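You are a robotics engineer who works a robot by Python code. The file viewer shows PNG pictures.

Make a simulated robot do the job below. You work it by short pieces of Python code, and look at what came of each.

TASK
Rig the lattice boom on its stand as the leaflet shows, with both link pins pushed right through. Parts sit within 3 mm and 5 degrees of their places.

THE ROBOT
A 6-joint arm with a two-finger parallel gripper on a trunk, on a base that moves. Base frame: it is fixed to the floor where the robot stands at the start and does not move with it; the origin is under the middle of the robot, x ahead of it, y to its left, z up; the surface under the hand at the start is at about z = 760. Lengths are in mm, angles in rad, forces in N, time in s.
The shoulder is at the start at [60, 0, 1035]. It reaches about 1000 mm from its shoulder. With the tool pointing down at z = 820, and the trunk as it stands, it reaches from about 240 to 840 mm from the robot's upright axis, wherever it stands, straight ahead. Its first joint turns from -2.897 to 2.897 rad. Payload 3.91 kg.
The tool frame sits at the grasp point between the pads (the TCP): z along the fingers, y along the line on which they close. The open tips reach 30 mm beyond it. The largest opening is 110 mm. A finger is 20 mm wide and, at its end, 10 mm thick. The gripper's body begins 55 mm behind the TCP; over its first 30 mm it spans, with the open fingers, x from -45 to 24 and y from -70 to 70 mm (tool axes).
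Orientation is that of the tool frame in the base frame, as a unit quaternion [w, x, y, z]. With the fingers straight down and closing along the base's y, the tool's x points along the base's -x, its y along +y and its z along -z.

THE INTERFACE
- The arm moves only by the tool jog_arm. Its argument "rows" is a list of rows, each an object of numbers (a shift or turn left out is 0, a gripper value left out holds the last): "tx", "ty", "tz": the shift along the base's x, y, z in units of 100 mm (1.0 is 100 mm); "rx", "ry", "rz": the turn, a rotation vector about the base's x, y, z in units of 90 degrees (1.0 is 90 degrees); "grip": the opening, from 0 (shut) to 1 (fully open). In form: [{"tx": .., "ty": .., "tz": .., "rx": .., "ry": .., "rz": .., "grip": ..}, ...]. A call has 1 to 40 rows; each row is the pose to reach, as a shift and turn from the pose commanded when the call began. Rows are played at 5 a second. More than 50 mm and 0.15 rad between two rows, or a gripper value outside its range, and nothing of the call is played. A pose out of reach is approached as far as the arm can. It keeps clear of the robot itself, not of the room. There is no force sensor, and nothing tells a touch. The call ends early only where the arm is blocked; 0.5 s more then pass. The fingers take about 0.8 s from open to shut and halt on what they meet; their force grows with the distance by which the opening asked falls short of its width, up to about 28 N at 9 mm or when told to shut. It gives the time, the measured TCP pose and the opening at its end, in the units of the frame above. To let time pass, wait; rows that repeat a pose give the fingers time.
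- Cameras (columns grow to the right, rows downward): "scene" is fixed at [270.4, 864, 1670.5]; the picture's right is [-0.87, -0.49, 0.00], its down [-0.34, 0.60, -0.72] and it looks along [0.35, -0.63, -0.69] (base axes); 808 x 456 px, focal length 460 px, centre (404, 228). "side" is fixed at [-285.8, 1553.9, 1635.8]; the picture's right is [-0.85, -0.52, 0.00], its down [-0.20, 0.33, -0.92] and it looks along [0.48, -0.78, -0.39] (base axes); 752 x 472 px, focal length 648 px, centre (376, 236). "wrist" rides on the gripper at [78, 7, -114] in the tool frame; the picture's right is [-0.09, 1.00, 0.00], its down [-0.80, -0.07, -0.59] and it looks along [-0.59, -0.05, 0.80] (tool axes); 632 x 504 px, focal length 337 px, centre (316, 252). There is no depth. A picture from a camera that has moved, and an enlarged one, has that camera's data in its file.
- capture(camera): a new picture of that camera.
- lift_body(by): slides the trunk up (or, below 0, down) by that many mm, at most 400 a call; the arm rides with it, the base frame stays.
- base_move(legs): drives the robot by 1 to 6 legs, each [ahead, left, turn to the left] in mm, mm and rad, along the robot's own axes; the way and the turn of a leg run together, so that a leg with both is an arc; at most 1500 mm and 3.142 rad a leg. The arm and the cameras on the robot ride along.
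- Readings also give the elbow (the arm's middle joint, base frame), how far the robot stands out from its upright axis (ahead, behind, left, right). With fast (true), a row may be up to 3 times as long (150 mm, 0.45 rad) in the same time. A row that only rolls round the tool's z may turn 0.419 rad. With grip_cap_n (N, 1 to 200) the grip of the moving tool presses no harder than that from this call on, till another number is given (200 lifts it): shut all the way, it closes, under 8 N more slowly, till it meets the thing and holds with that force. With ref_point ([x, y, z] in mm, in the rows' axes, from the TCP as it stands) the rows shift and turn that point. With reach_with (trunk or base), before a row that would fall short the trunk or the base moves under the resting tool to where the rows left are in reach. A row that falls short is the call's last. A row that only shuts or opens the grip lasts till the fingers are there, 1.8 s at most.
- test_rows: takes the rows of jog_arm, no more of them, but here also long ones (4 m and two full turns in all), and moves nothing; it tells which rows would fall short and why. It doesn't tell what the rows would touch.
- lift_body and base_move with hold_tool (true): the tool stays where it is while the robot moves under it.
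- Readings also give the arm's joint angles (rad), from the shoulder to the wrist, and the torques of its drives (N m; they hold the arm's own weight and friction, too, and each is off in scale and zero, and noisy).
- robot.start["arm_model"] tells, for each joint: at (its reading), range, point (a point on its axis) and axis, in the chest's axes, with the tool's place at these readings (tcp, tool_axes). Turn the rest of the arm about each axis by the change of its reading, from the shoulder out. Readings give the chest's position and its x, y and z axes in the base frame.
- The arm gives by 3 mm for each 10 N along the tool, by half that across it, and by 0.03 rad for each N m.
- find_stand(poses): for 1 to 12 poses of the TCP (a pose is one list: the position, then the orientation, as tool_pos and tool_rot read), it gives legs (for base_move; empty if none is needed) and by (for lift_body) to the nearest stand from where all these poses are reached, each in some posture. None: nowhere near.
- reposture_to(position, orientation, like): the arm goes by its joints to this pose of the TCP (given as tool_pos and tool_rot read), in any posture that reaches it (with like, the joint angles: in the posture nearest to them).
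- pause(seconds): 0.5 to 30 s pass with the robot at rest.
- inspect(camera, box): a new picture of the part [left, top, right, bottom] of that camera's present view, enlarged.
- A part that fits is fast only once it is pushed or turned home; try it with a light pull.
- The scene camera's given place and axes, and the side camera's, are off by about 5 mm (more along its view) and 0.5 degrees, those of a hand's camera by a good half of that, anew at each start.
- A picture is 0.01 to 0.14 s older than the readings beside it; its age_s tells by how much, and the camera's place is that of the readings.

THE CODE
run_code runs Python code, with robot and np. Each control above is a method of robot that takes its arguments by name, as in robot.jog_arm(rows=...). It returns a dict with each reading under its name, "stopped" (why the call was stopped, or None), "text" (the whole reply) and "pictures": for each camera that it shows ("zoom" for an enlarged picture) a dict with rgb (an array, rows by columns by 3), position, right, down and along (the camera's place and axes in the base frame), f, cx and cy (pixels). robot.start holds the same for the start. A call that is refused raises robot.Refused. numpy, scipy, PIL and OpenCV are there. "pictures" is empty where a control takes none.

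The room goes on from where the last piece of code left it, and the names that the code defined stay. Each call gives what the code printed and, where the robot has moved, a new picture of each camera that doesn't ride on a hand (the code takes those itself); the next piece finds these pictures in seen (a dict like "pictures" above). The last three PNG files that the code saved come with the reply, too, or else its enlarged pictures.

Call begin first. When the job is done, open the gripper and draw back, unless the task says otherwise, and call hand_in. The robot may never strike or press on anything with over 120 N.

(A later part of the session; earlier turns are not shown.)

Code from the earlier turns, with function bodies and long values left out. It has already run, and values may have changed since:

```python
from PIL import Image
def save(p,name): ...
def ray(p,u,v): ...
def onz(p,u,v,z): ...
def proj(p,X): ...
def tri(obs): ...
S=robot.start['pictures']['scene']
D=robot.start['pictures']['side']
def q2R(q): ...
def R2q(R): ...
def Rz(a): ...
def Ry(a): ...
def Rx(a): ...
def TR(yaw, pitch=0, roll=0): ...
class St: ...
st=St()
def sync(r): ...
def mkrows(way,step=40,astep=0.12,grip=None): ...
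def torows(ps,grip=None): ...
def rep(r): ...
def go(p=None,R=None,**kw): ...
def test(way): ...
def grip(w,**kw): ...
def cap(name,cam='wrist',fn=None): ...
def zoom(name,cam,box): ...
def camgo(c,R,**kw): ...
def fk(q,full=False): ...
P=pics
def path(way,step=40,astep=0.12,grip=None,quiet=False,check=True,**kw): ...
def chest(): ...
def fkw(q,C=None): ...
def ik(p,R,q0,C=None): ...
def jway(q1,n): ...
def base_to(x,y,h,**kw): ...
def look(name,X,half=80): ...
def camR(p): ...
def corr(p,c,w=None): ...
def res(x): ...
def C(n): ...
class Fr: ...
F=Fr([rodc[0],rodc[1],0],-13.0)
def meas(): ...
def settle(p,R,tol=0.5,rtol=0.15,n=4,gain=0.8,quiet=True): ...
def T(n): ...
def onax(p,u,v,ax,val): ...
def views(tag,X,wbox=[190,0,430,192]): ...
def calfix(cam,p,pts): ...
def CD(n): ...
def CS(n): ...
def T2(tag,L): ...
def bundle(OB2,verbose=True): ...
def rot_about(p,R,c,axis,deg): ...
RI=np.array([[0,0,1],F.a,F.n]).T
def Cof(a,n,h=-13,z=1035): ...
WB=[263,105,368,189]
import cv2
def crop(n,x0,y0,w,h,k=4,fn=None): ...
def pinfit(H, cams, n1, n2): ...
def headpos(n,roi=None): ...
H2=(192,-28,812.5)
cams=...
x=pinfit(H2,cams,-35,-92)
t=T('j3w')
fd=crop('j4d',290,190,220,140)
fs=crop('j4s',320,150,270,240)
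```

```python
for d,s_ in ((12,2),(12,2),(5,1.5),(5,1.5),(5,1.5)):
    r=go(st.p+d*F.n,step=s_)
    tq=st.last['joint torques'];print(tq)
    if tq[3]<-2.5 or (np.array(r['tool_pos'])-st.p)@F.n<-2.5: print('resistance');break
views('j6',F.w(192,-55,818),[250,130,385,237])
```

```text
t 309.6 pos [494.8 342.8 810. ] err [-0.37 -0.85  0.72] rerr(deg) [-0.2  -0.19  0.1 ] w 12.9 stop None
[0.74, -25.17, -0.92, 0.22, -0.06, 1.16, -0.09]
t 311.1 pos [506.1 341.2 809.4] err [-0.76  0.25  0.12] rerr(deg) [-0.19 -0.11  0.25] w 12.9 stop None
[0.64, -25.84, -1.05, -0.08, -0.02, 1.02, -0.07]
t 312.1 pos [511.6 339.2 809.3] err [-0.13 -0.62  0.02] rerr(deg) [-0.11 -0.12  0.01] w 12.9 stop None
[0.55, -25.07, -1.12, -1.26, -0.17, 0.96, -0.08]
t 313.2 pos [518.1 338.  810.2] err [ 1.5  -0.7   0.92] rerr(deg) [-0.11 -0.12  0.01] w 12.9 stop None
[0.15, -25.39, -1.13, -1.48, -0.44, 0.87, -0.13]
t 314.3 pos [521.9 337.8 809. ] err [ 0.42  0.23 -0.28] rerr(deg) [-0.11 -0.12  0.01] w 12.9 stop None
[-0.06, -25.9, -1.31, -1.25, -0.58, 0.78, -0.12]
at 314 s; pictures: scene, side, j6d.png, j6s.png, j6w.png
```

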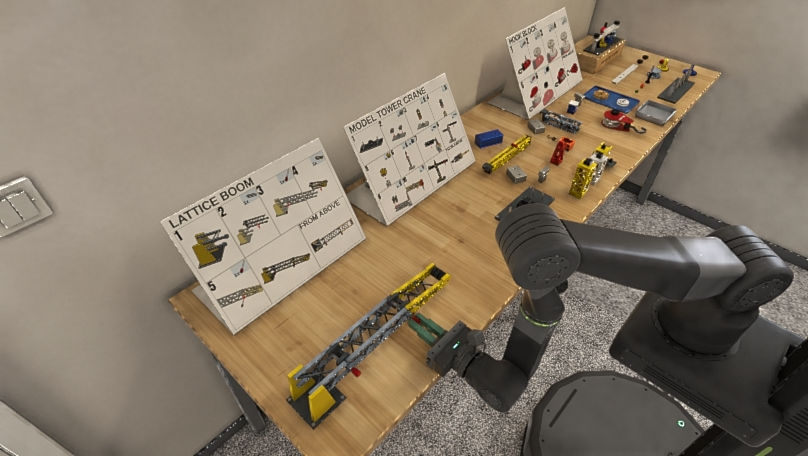

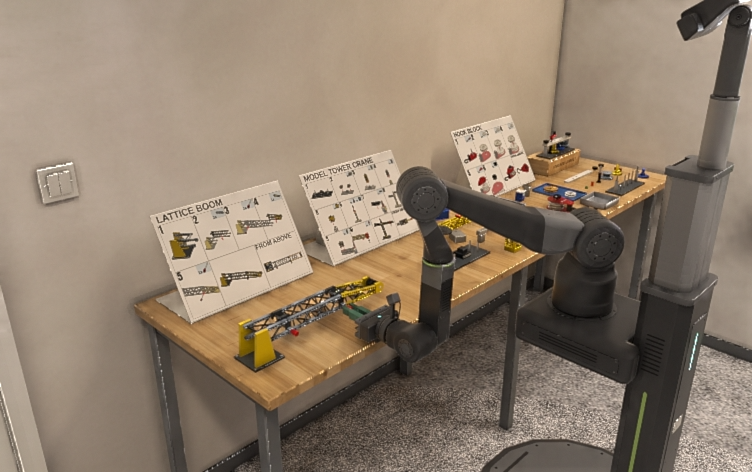

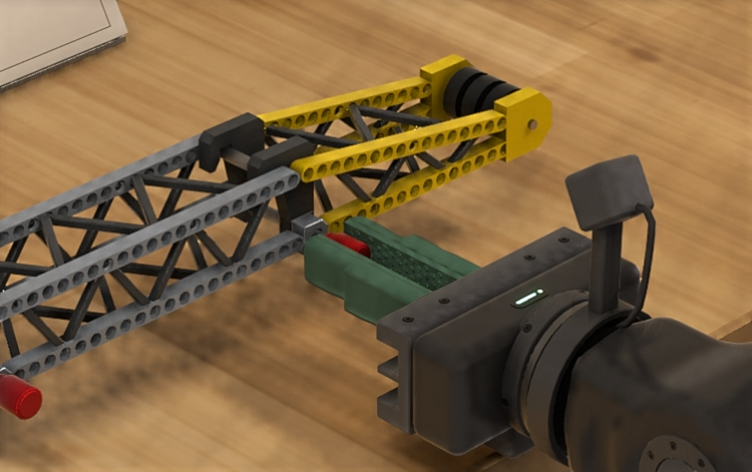

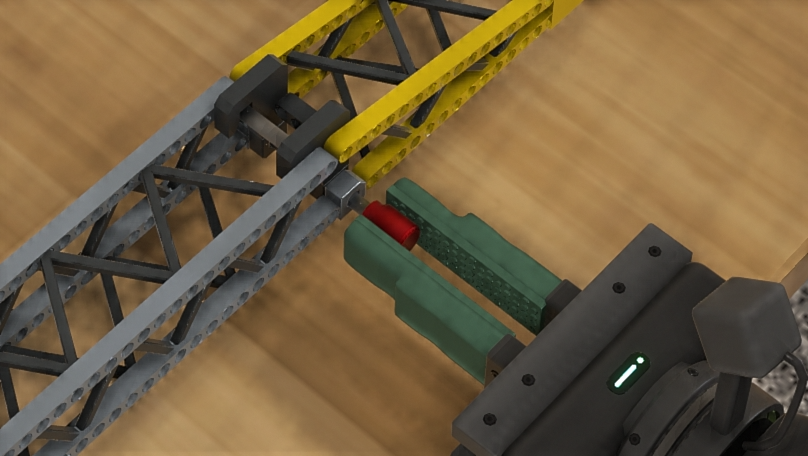

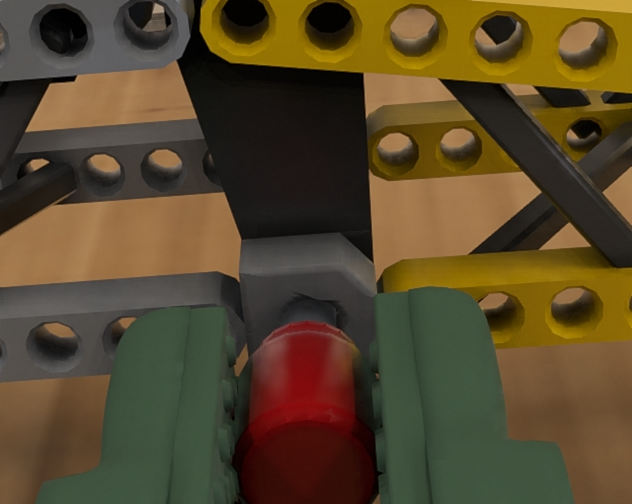

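```python
print(F.on(CS('j6s'),371,210,2,812.5))
go(st.p+0.7*F.a+3*F.n,step=1);print(st.last['joint torques'])
for d in (3,2,1.5):
    r=go(st.p+d*F.n,step=1);print(st.last['joint torques'])
    views('j7',F.w(192,-55,818),[250,130,385,237]);print(headpos('j7s'))
fs=crop('j7s',300,130,160,140,5)
```

```text
[191.79 -36.35 812.5 ]
t 315.3 pos [525.6 335.8 809.1] err [ 1.36 -0.42 -0.18] rerr(deg) [-0.12 -0.2   0.18] w 12.9 stop None
[0.91, -25.69, -0.86, -0.13, 0.14, 1.04, -0.04]
t 316.2 pos [528.  334.4 810.1] err [ 0.83 -1.14  0.82] rerr(deg) [-0.19 -0.11  0.25] w 12.9 stop None
[1.67, -25.41, -1.19, -0.82, 0.28, 0.85, -0.1]
(np.float64(380.28), np.float64(210.75), 1138)
t 317.1 pos [529.1 335.7 809.9] err [-0.01  0.61  0.62] rerr(deg) [-0.21 -0.27 -0.07] w 12.9 stop None
[0.06, -25.26, -0.87, -1.28, 0.02, 0.71, -0.09]
(np.float64(377.3), np.float64(210.48), 1139)
t 317.8 pos [530.8 334.9 809.8] err [0.22 0.15 0.52] rerr(deg) [-0.11 -0.12  0.17] w 12.9 stop None
[2.1, -25.66, -1.26, -1.21, 0.03, 0.8, -0.07]
(np.float64(374.9), np.float64(208.22), 1142)
at 318 s; pictures: scene, side, j7s.png, j7w.png, c_j7s.png
```

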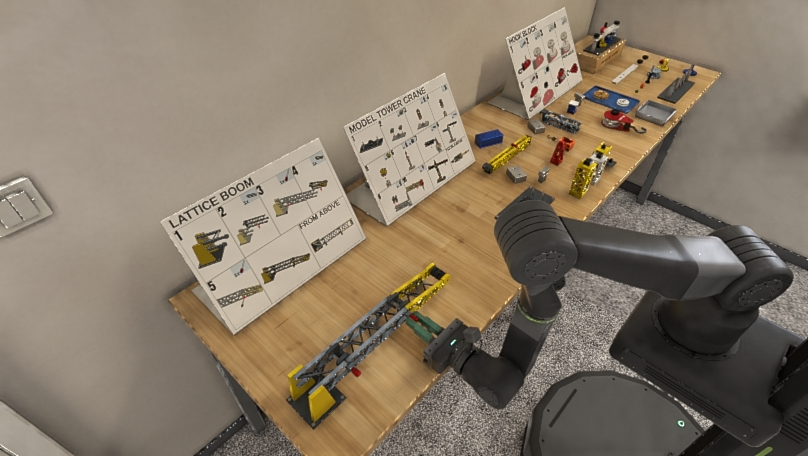

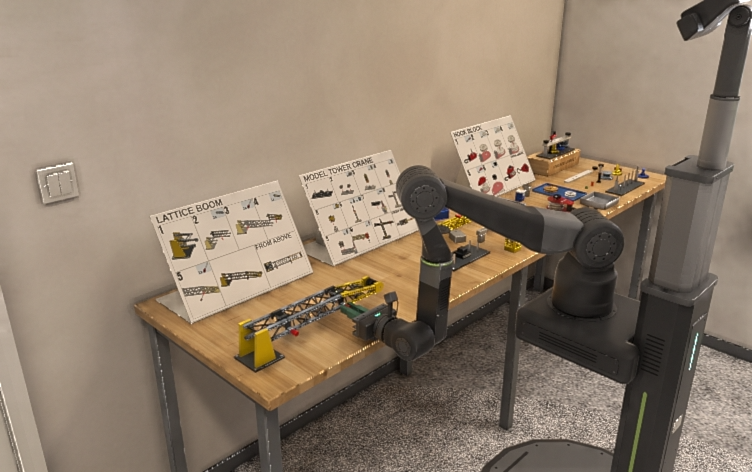

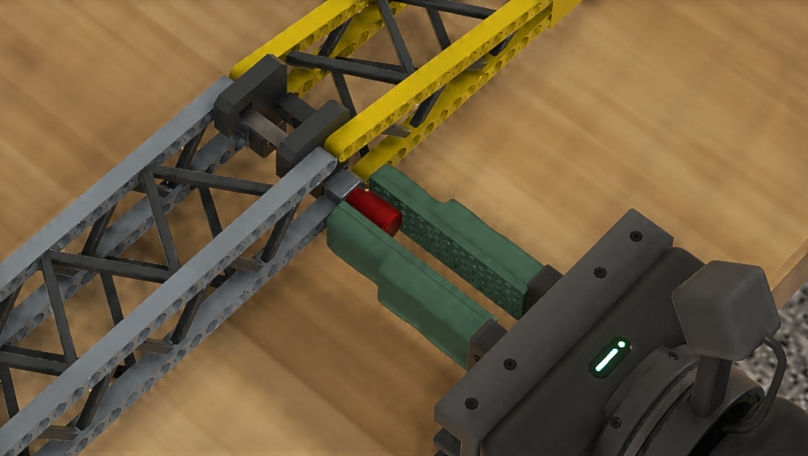

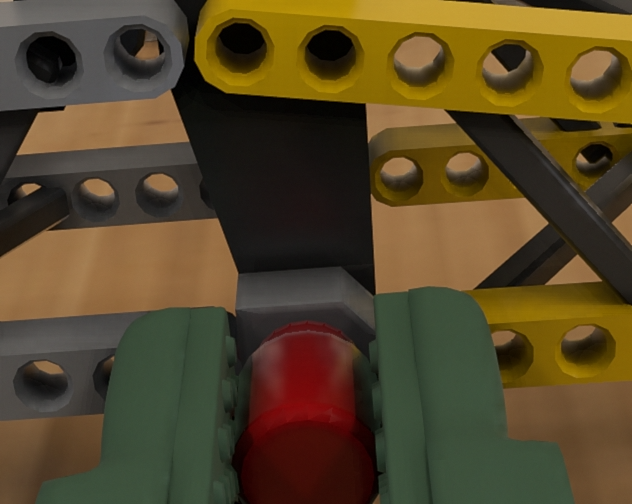

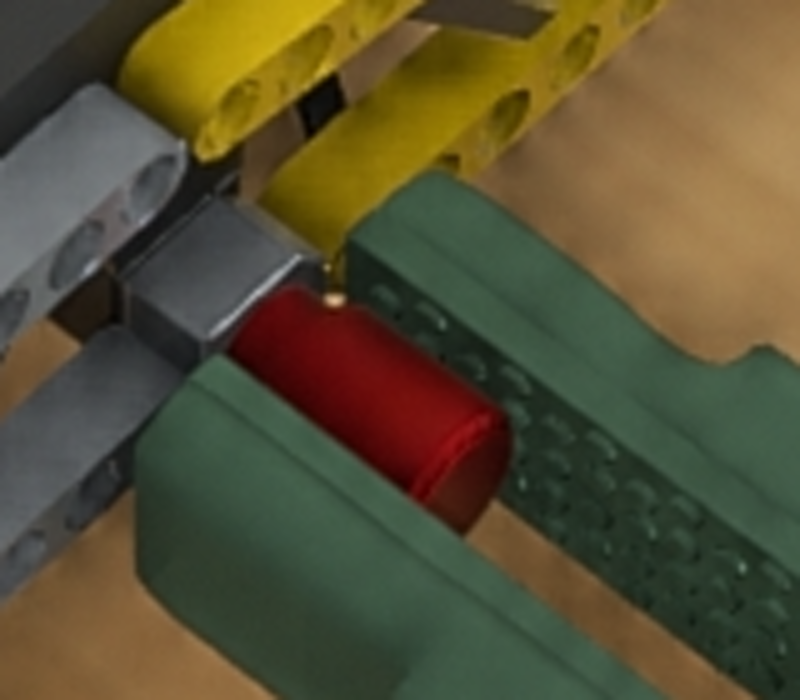

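```python
r=go(st.p+1.5*F.n,step=1);print(st.last['joint torques'])
views('j8',F.w(192,-55,818),[250,130,385,237]);print(headpos('j8s'))
fs=crop('j8s',300,130,160,140,5)
go(st.p-1.5*F.n,step=1)
grip(18);grip(30)
go(st.p-45*F.n+[0,0,3],step=6)
views('j9',F.w(192,-55,818),[250,110,385,217])
fs=crop('j9s',300,130,160,140,5);fs=crop('j8s',300,130,160,140,5)
```

```text
t 318.5 pos [531.2 334.7 810. ] err [-0.84  0.28  0.72] rerr(deg) [-0.11 -0.12  0.17] w 12.9 stop None
[1.04, -26.06, -0.76, -2.06, -0.08, 0.73, -0.03]
(np.float64(373.92), np.float64(207.12), 1177)
t 319.1 pos [530.8 335.  809.5] err [0.22 0.25 0.22] rerr(deg) [-0.21 -0.27 -0.07] w 12.9 stop None
t 320.1 pos [531.5 335.9 810.9] err [0.92 1.15 1.62] rerr(deg) [-0.19 -0.11  0.09] w 17.8 stop None
t 321.1 pos [531.3 336.  811. ] err [0.72 1.25 1.72] rerr(deg) [-0.27 -0.1  -0.16] w 30.0 stop None
t 323.2 pos [486.5 344.5 812.8] err [-0.23 -0.38  0.52] rerr(deg) [-0.27 -0.1   0.01] w 30.0 stop None
at 323 s; pictures: scene, side, j9w.png, c_j9s.png, c_j8s.png
```

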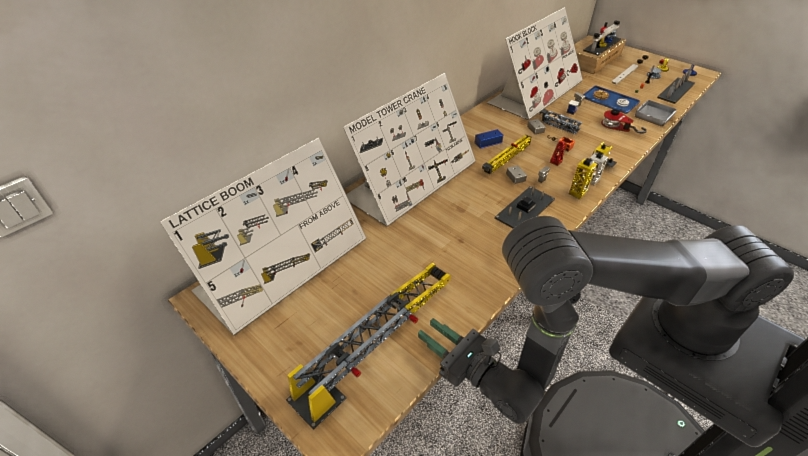

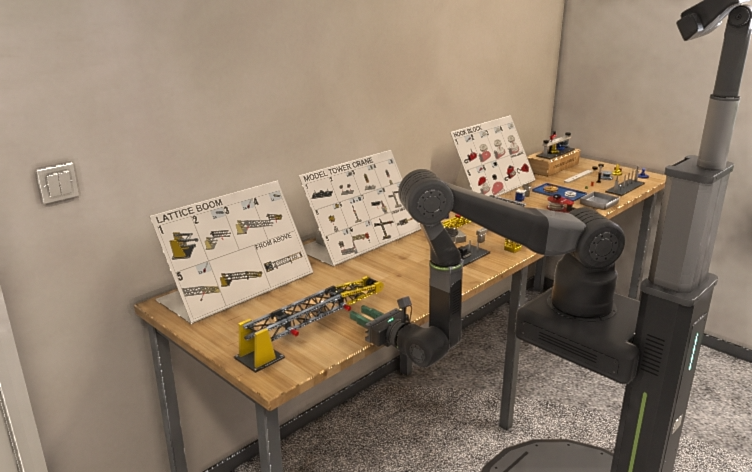

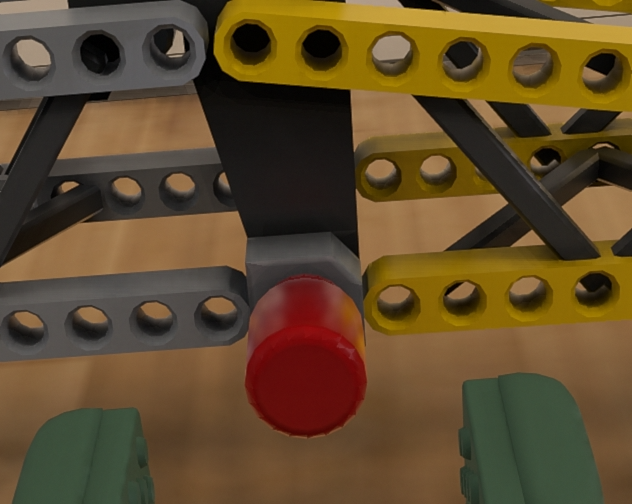

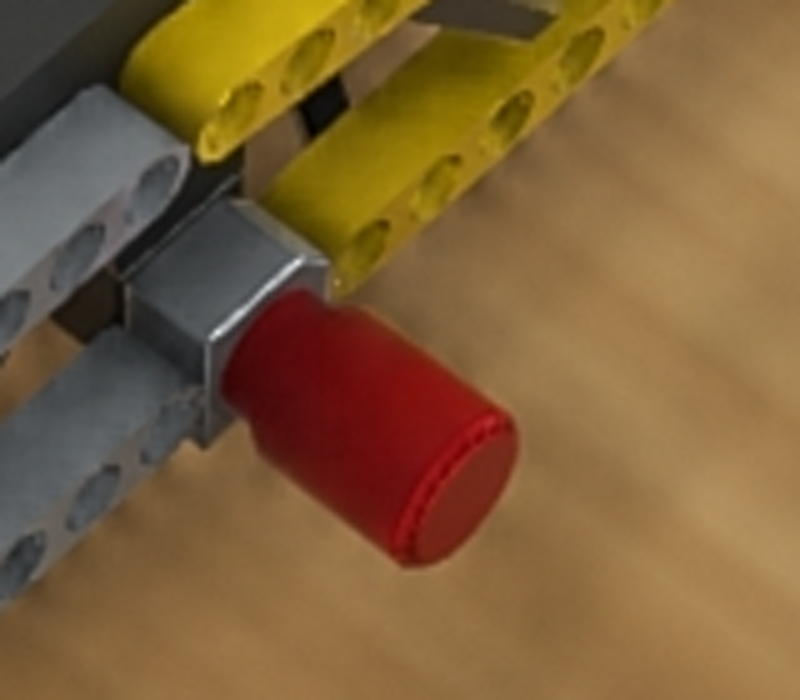

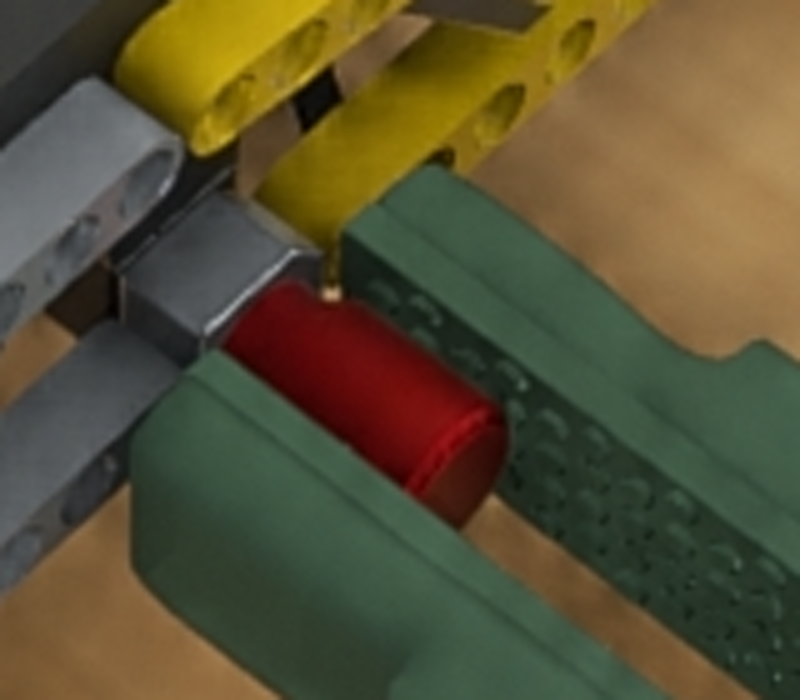

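```python
go(F.w(192,-160,830),RI,step=15)
go(F.w(236,-160,980),RI,step=30)
q1,e=ik(F.w(556,-100,1090),TR(-13,0),[-0.16,0.24,0,1.7,0,1.2,0.17])
w=jway(q1,30);print(min(p[2] for p,R in w))
path(w[:15]);path(w[15:])
grip(110)
go(F.w(300,-20,1020),TR(70,0),step=30)
RB=TR(150,0)
go(F.w(190,-20,960),RB,step=30)
look('v2',F.w(192,0,815),85)
go(F.w(20,-20,960),RB,step=30)
look('v1',F.w(16,0,815),85)
go(F.w(130,-20,1100),RB,step=30)
cap('v3')
```

```text
t 324.4 pos [431.5 356.9 831.2] err [-0.06 -0.18  1.2 ] rerr(deg) [-0.31  0.12  0.17] w 30.0 stop None
t 326.1 pos [423.2 313.9 981.5] err [ 1.54 -0.31  1.5 ] rerr(deg) [-0.31  0.12  0.17] w 30.0 stop None
988.4968104996819
t 329.4 pos [ 436.3   29.3 1044.9] err [1.81 0.38 1.05] rerr(deg) [ 0.08  0.4  -0.29] w 30.0 stop None
t 333.6 pos [ 408.7  -11.3 1091.5] err [ 0.56 -0.21  1.5 ] rerr(deg) [ 0.15  0.33 -0.21] w 30.0 stop None
t 334.9 pos [ 409.   -10.5 1090.4] err [0.86 0.59 0.4 ] rerr(deg) [-0.34  0.04 -0.1 ] w 109.6 stop None
t 338.5 pos [ 544.6  219.  1018.8] err [ 0.92 -1.35 -1.2 ] rerr(deg) [-0.12 -0.23  0.21] w 109.6 stop None
t 341.4 pos [569.2 327.5 960.7] err [ 0.78 -0.03  0.7 ] rerr(deg) [-0.17 -0.19 -0.13] w 109.6 stop None
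t 343.1 pos [604.  490.9 958.6] err [-2.66 -2.28 -1.4 ] rerr(deg) [-0.36 -0.02 -0.27] w 109.6 stop None
t 344.7 pos [ 581.5  384.6 1102.1] err [-0.42 -1.4   2.1 ] rerr(deg) [ 0.08 -0.14  0.2 ] w 109.6 stop None
at 345 s; pictures: scene, side, v2z.png, v1z.png, v3.png
```

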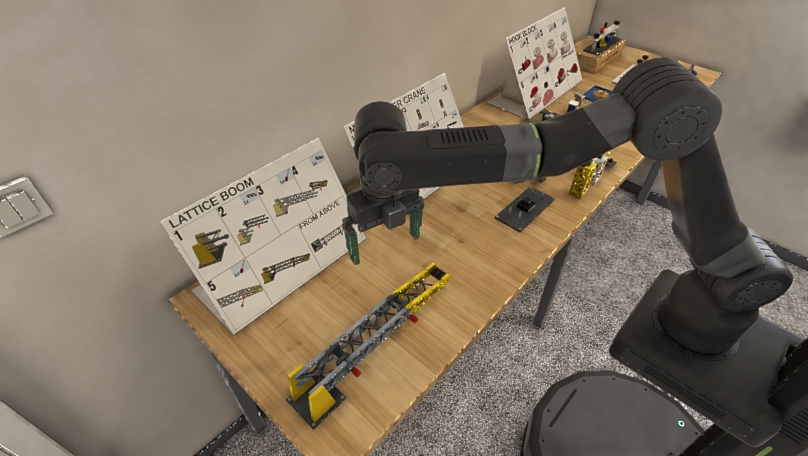

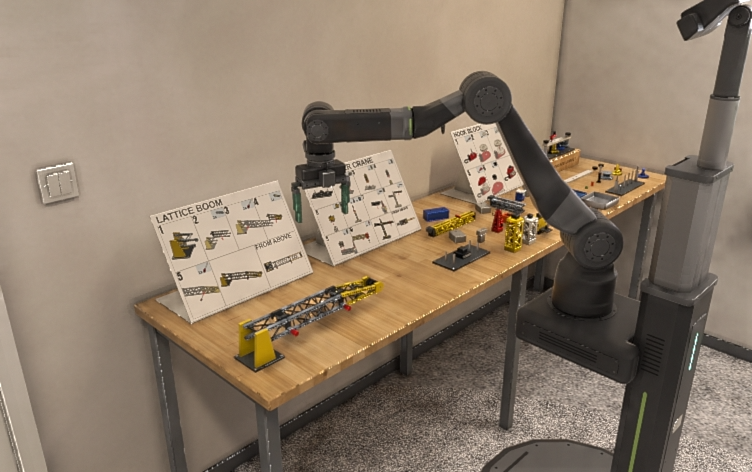

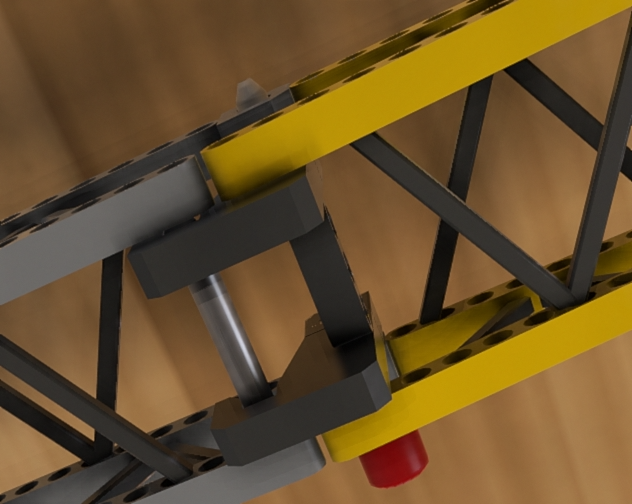

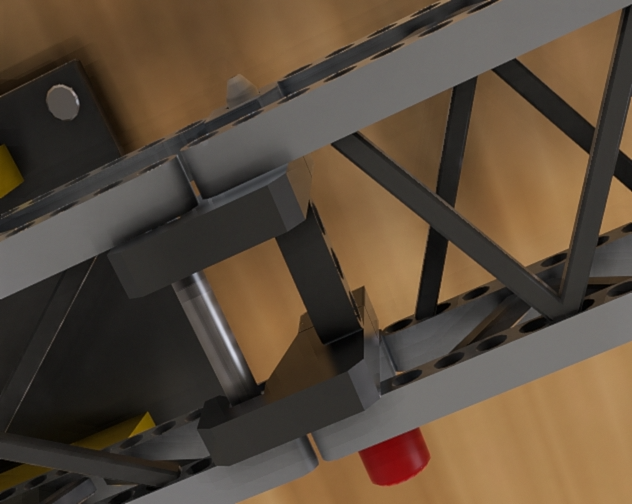

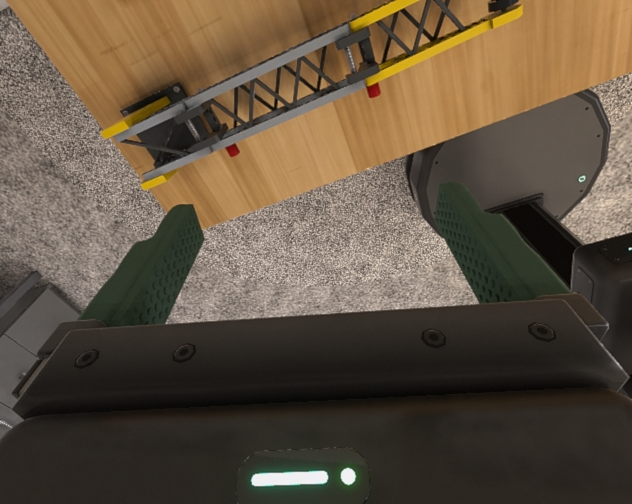

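```python
go(F.w(400,-120,1130),TR(60,0),step=30)
go(F.w(556,-150,1130),TR(-13,0),step=30)
r=robot.base_move(legs=[[-60,0,0]]);sync(r)
robot.pause(seconds=3)
X=F.w(120,0,825)
c=proj(D,X);zoom('fd','side',[c[0]-85,c[1]-53,c[0]+85,c[1]+53])
c=proj(S,X);zoom('fs','scene',[c[0]-140,c[1]-80,c[0]+140,c[1]+80])
now=robot.capture(camera='side')['pictures']['side']
a=np.asarray(D['rgb'])[130:330,290:670];b=np.asarray(now['rgb'])[130:330,290:670]
Image.fromarray(cv2.resize(np.vstack([a,b]),None,fx=3,fy=3,interpolation=cv2.INTER_CUBIC)).save('cmp.png')
```

```text
t 348.5 pos [ 422.8  147.6 1130.8] err [-0.95  2.19  0.8 ] rerr(deg) [-0.04 -0.16  0.16] w 109.6 stop None
t 351.2 pos [ 359.2   -0.4 1130.7] err [-0.22 -0.56  0.7 ] rerr(deg) [0.04 0.34 0.14] w 109.6 stop None
at 355 s; pictures: scene, side, fd.png, fs.png, cmp.png
```

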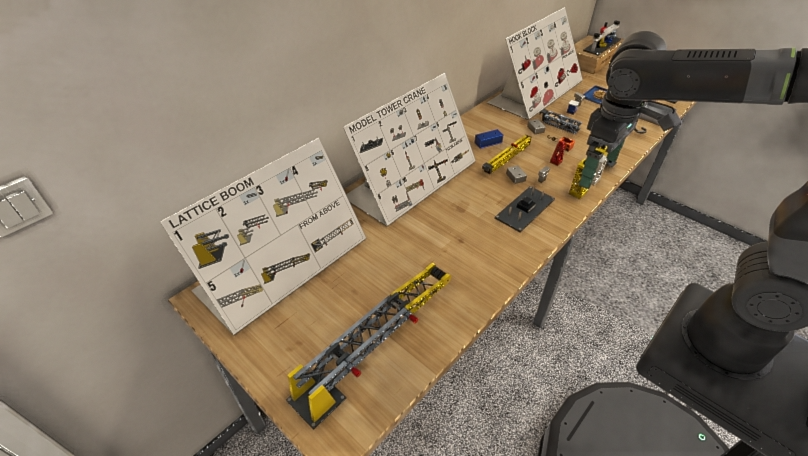

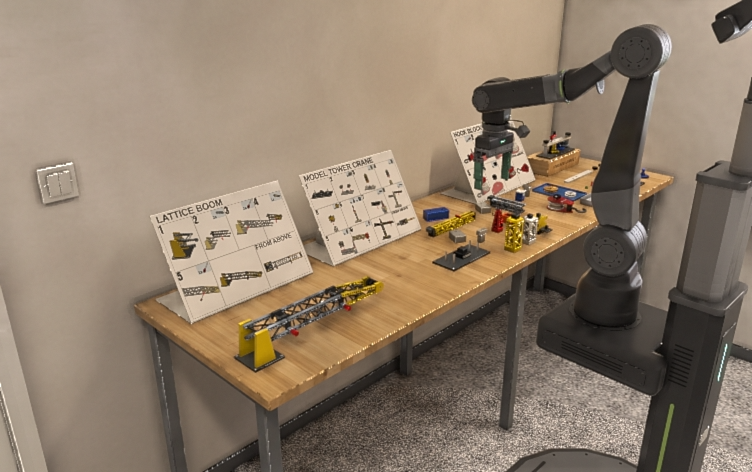

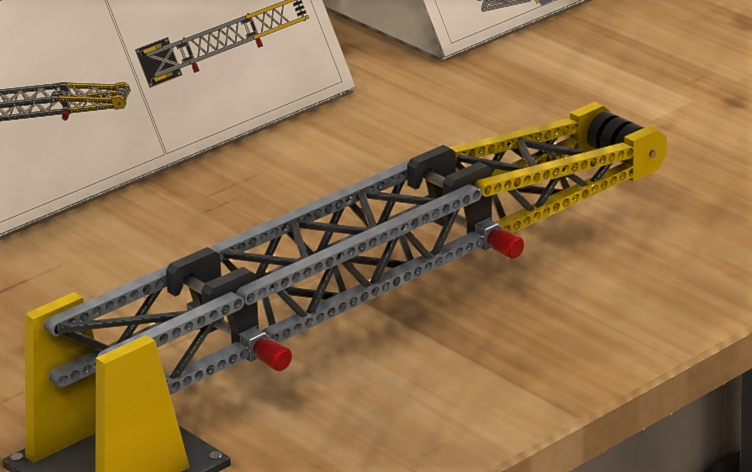

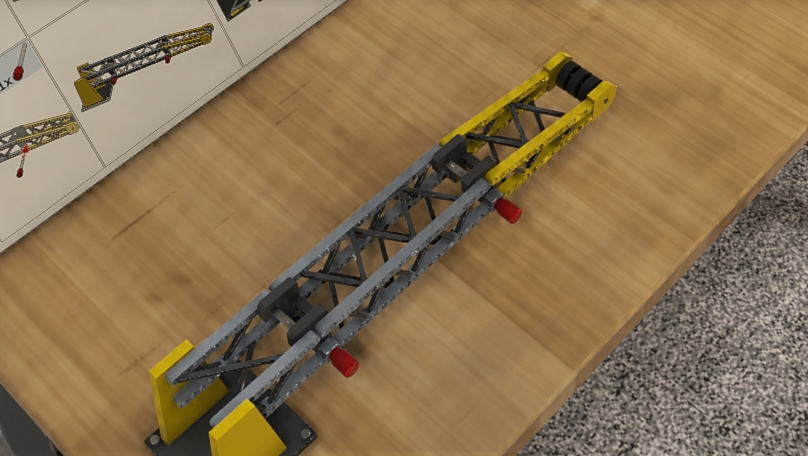

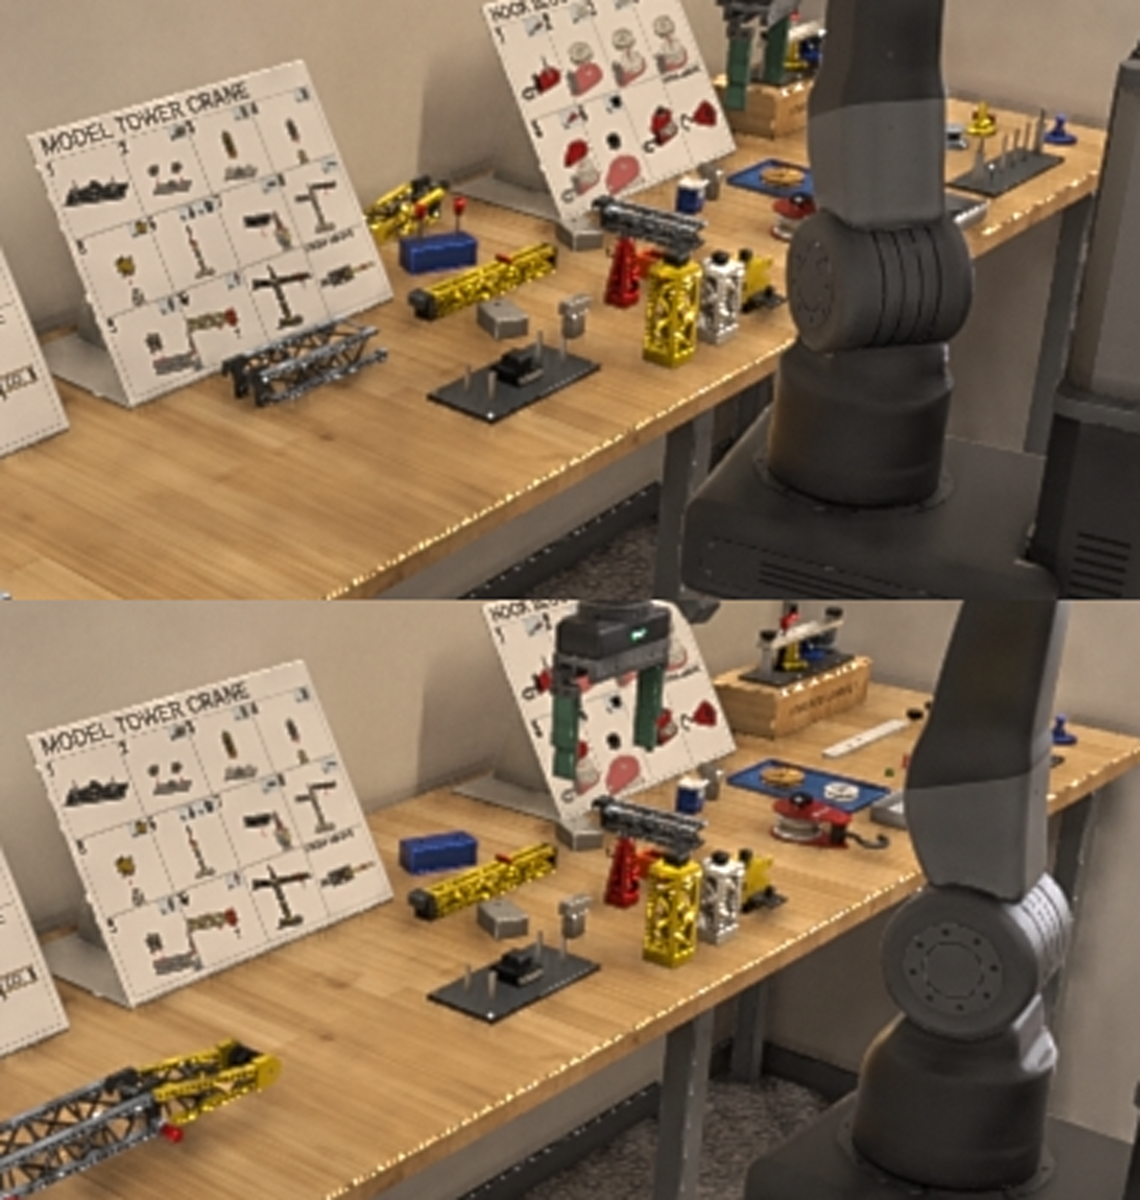

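```python
T2('f',[('pin1 cap',(283,359),(351,369)),('pin2 cap',(516,247),(516,216)),('axle',(654,154),(606,101))])
T2('j2',[('axle/eye check: eye',(317,236),(354,199))])
# hole rows on the near face, from the side camera
print('foot top',F.on(CD('i10d'),294,171,1,-28),'sec top rear',F.on(CD('i10d'),311,164,1,-27.3))
print('sec top tip',F.on(CD('j9d'),293,180,1,-27.5),'head top rear',F.on(CD('j9d'),308,175,1,-27.5))
# bottom chord slopes from the level wrist views
for nm,L in (('i10w',[(32,295),(218,276),(398,262),(601,246)]),('j9w',[(27,328),(219,312),(397,302),(596,289)])):
    pts=np.array([F.on(C(nm),*uv,1,-28) for uv in L]);print(nm,pts[:,[0,2]].round(1).tolist())
print('tips out',F.on(C('v1z'),237,75,2,814.3),F.on(C('v2z'),247,80,2,812.5))
```

```text
pin1 cap [ 16.41 -46.06 813.14] [array([-1.1,  0.1]), array([ 0.9, -0.1])]
pin2 cap [192.33 -46.2  810.91] [array([-0.4,  0.2]), array([ 0.4, -0. ])]
axle [327.69 -27.97 814.25] [array([-1.1,  0.4]), array([ 0.8, -0.2])]
axle/eye check: eye [191.94 -28.05 811.5 ] [array([-0.4,  0.2]), array([ 0.6, -0. ])]
foot top [  3.39 -28.   846.43] sec top rear [ 12.52 -27.3  845.47]
sec top tip [179.94 -27.5  843.5 ] head top rear [188.71 -27.5  842.49]
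i10w [[-17.2, 814.0], [5.6, 814.5], [27.2, 814.4], [51.4, 814.3]]
j9w [[157.2, 812.7], [181.2, 812.7], [203.1, 812.1], [227.3, 811.7]]
tips out [ 16.06  33.12 814.3 ] [192.71  31.71 812.5 ]
at 355 s; pictures: none, as the robot has not moved
```

Request:
hand_in()

```text
Handed in.
```

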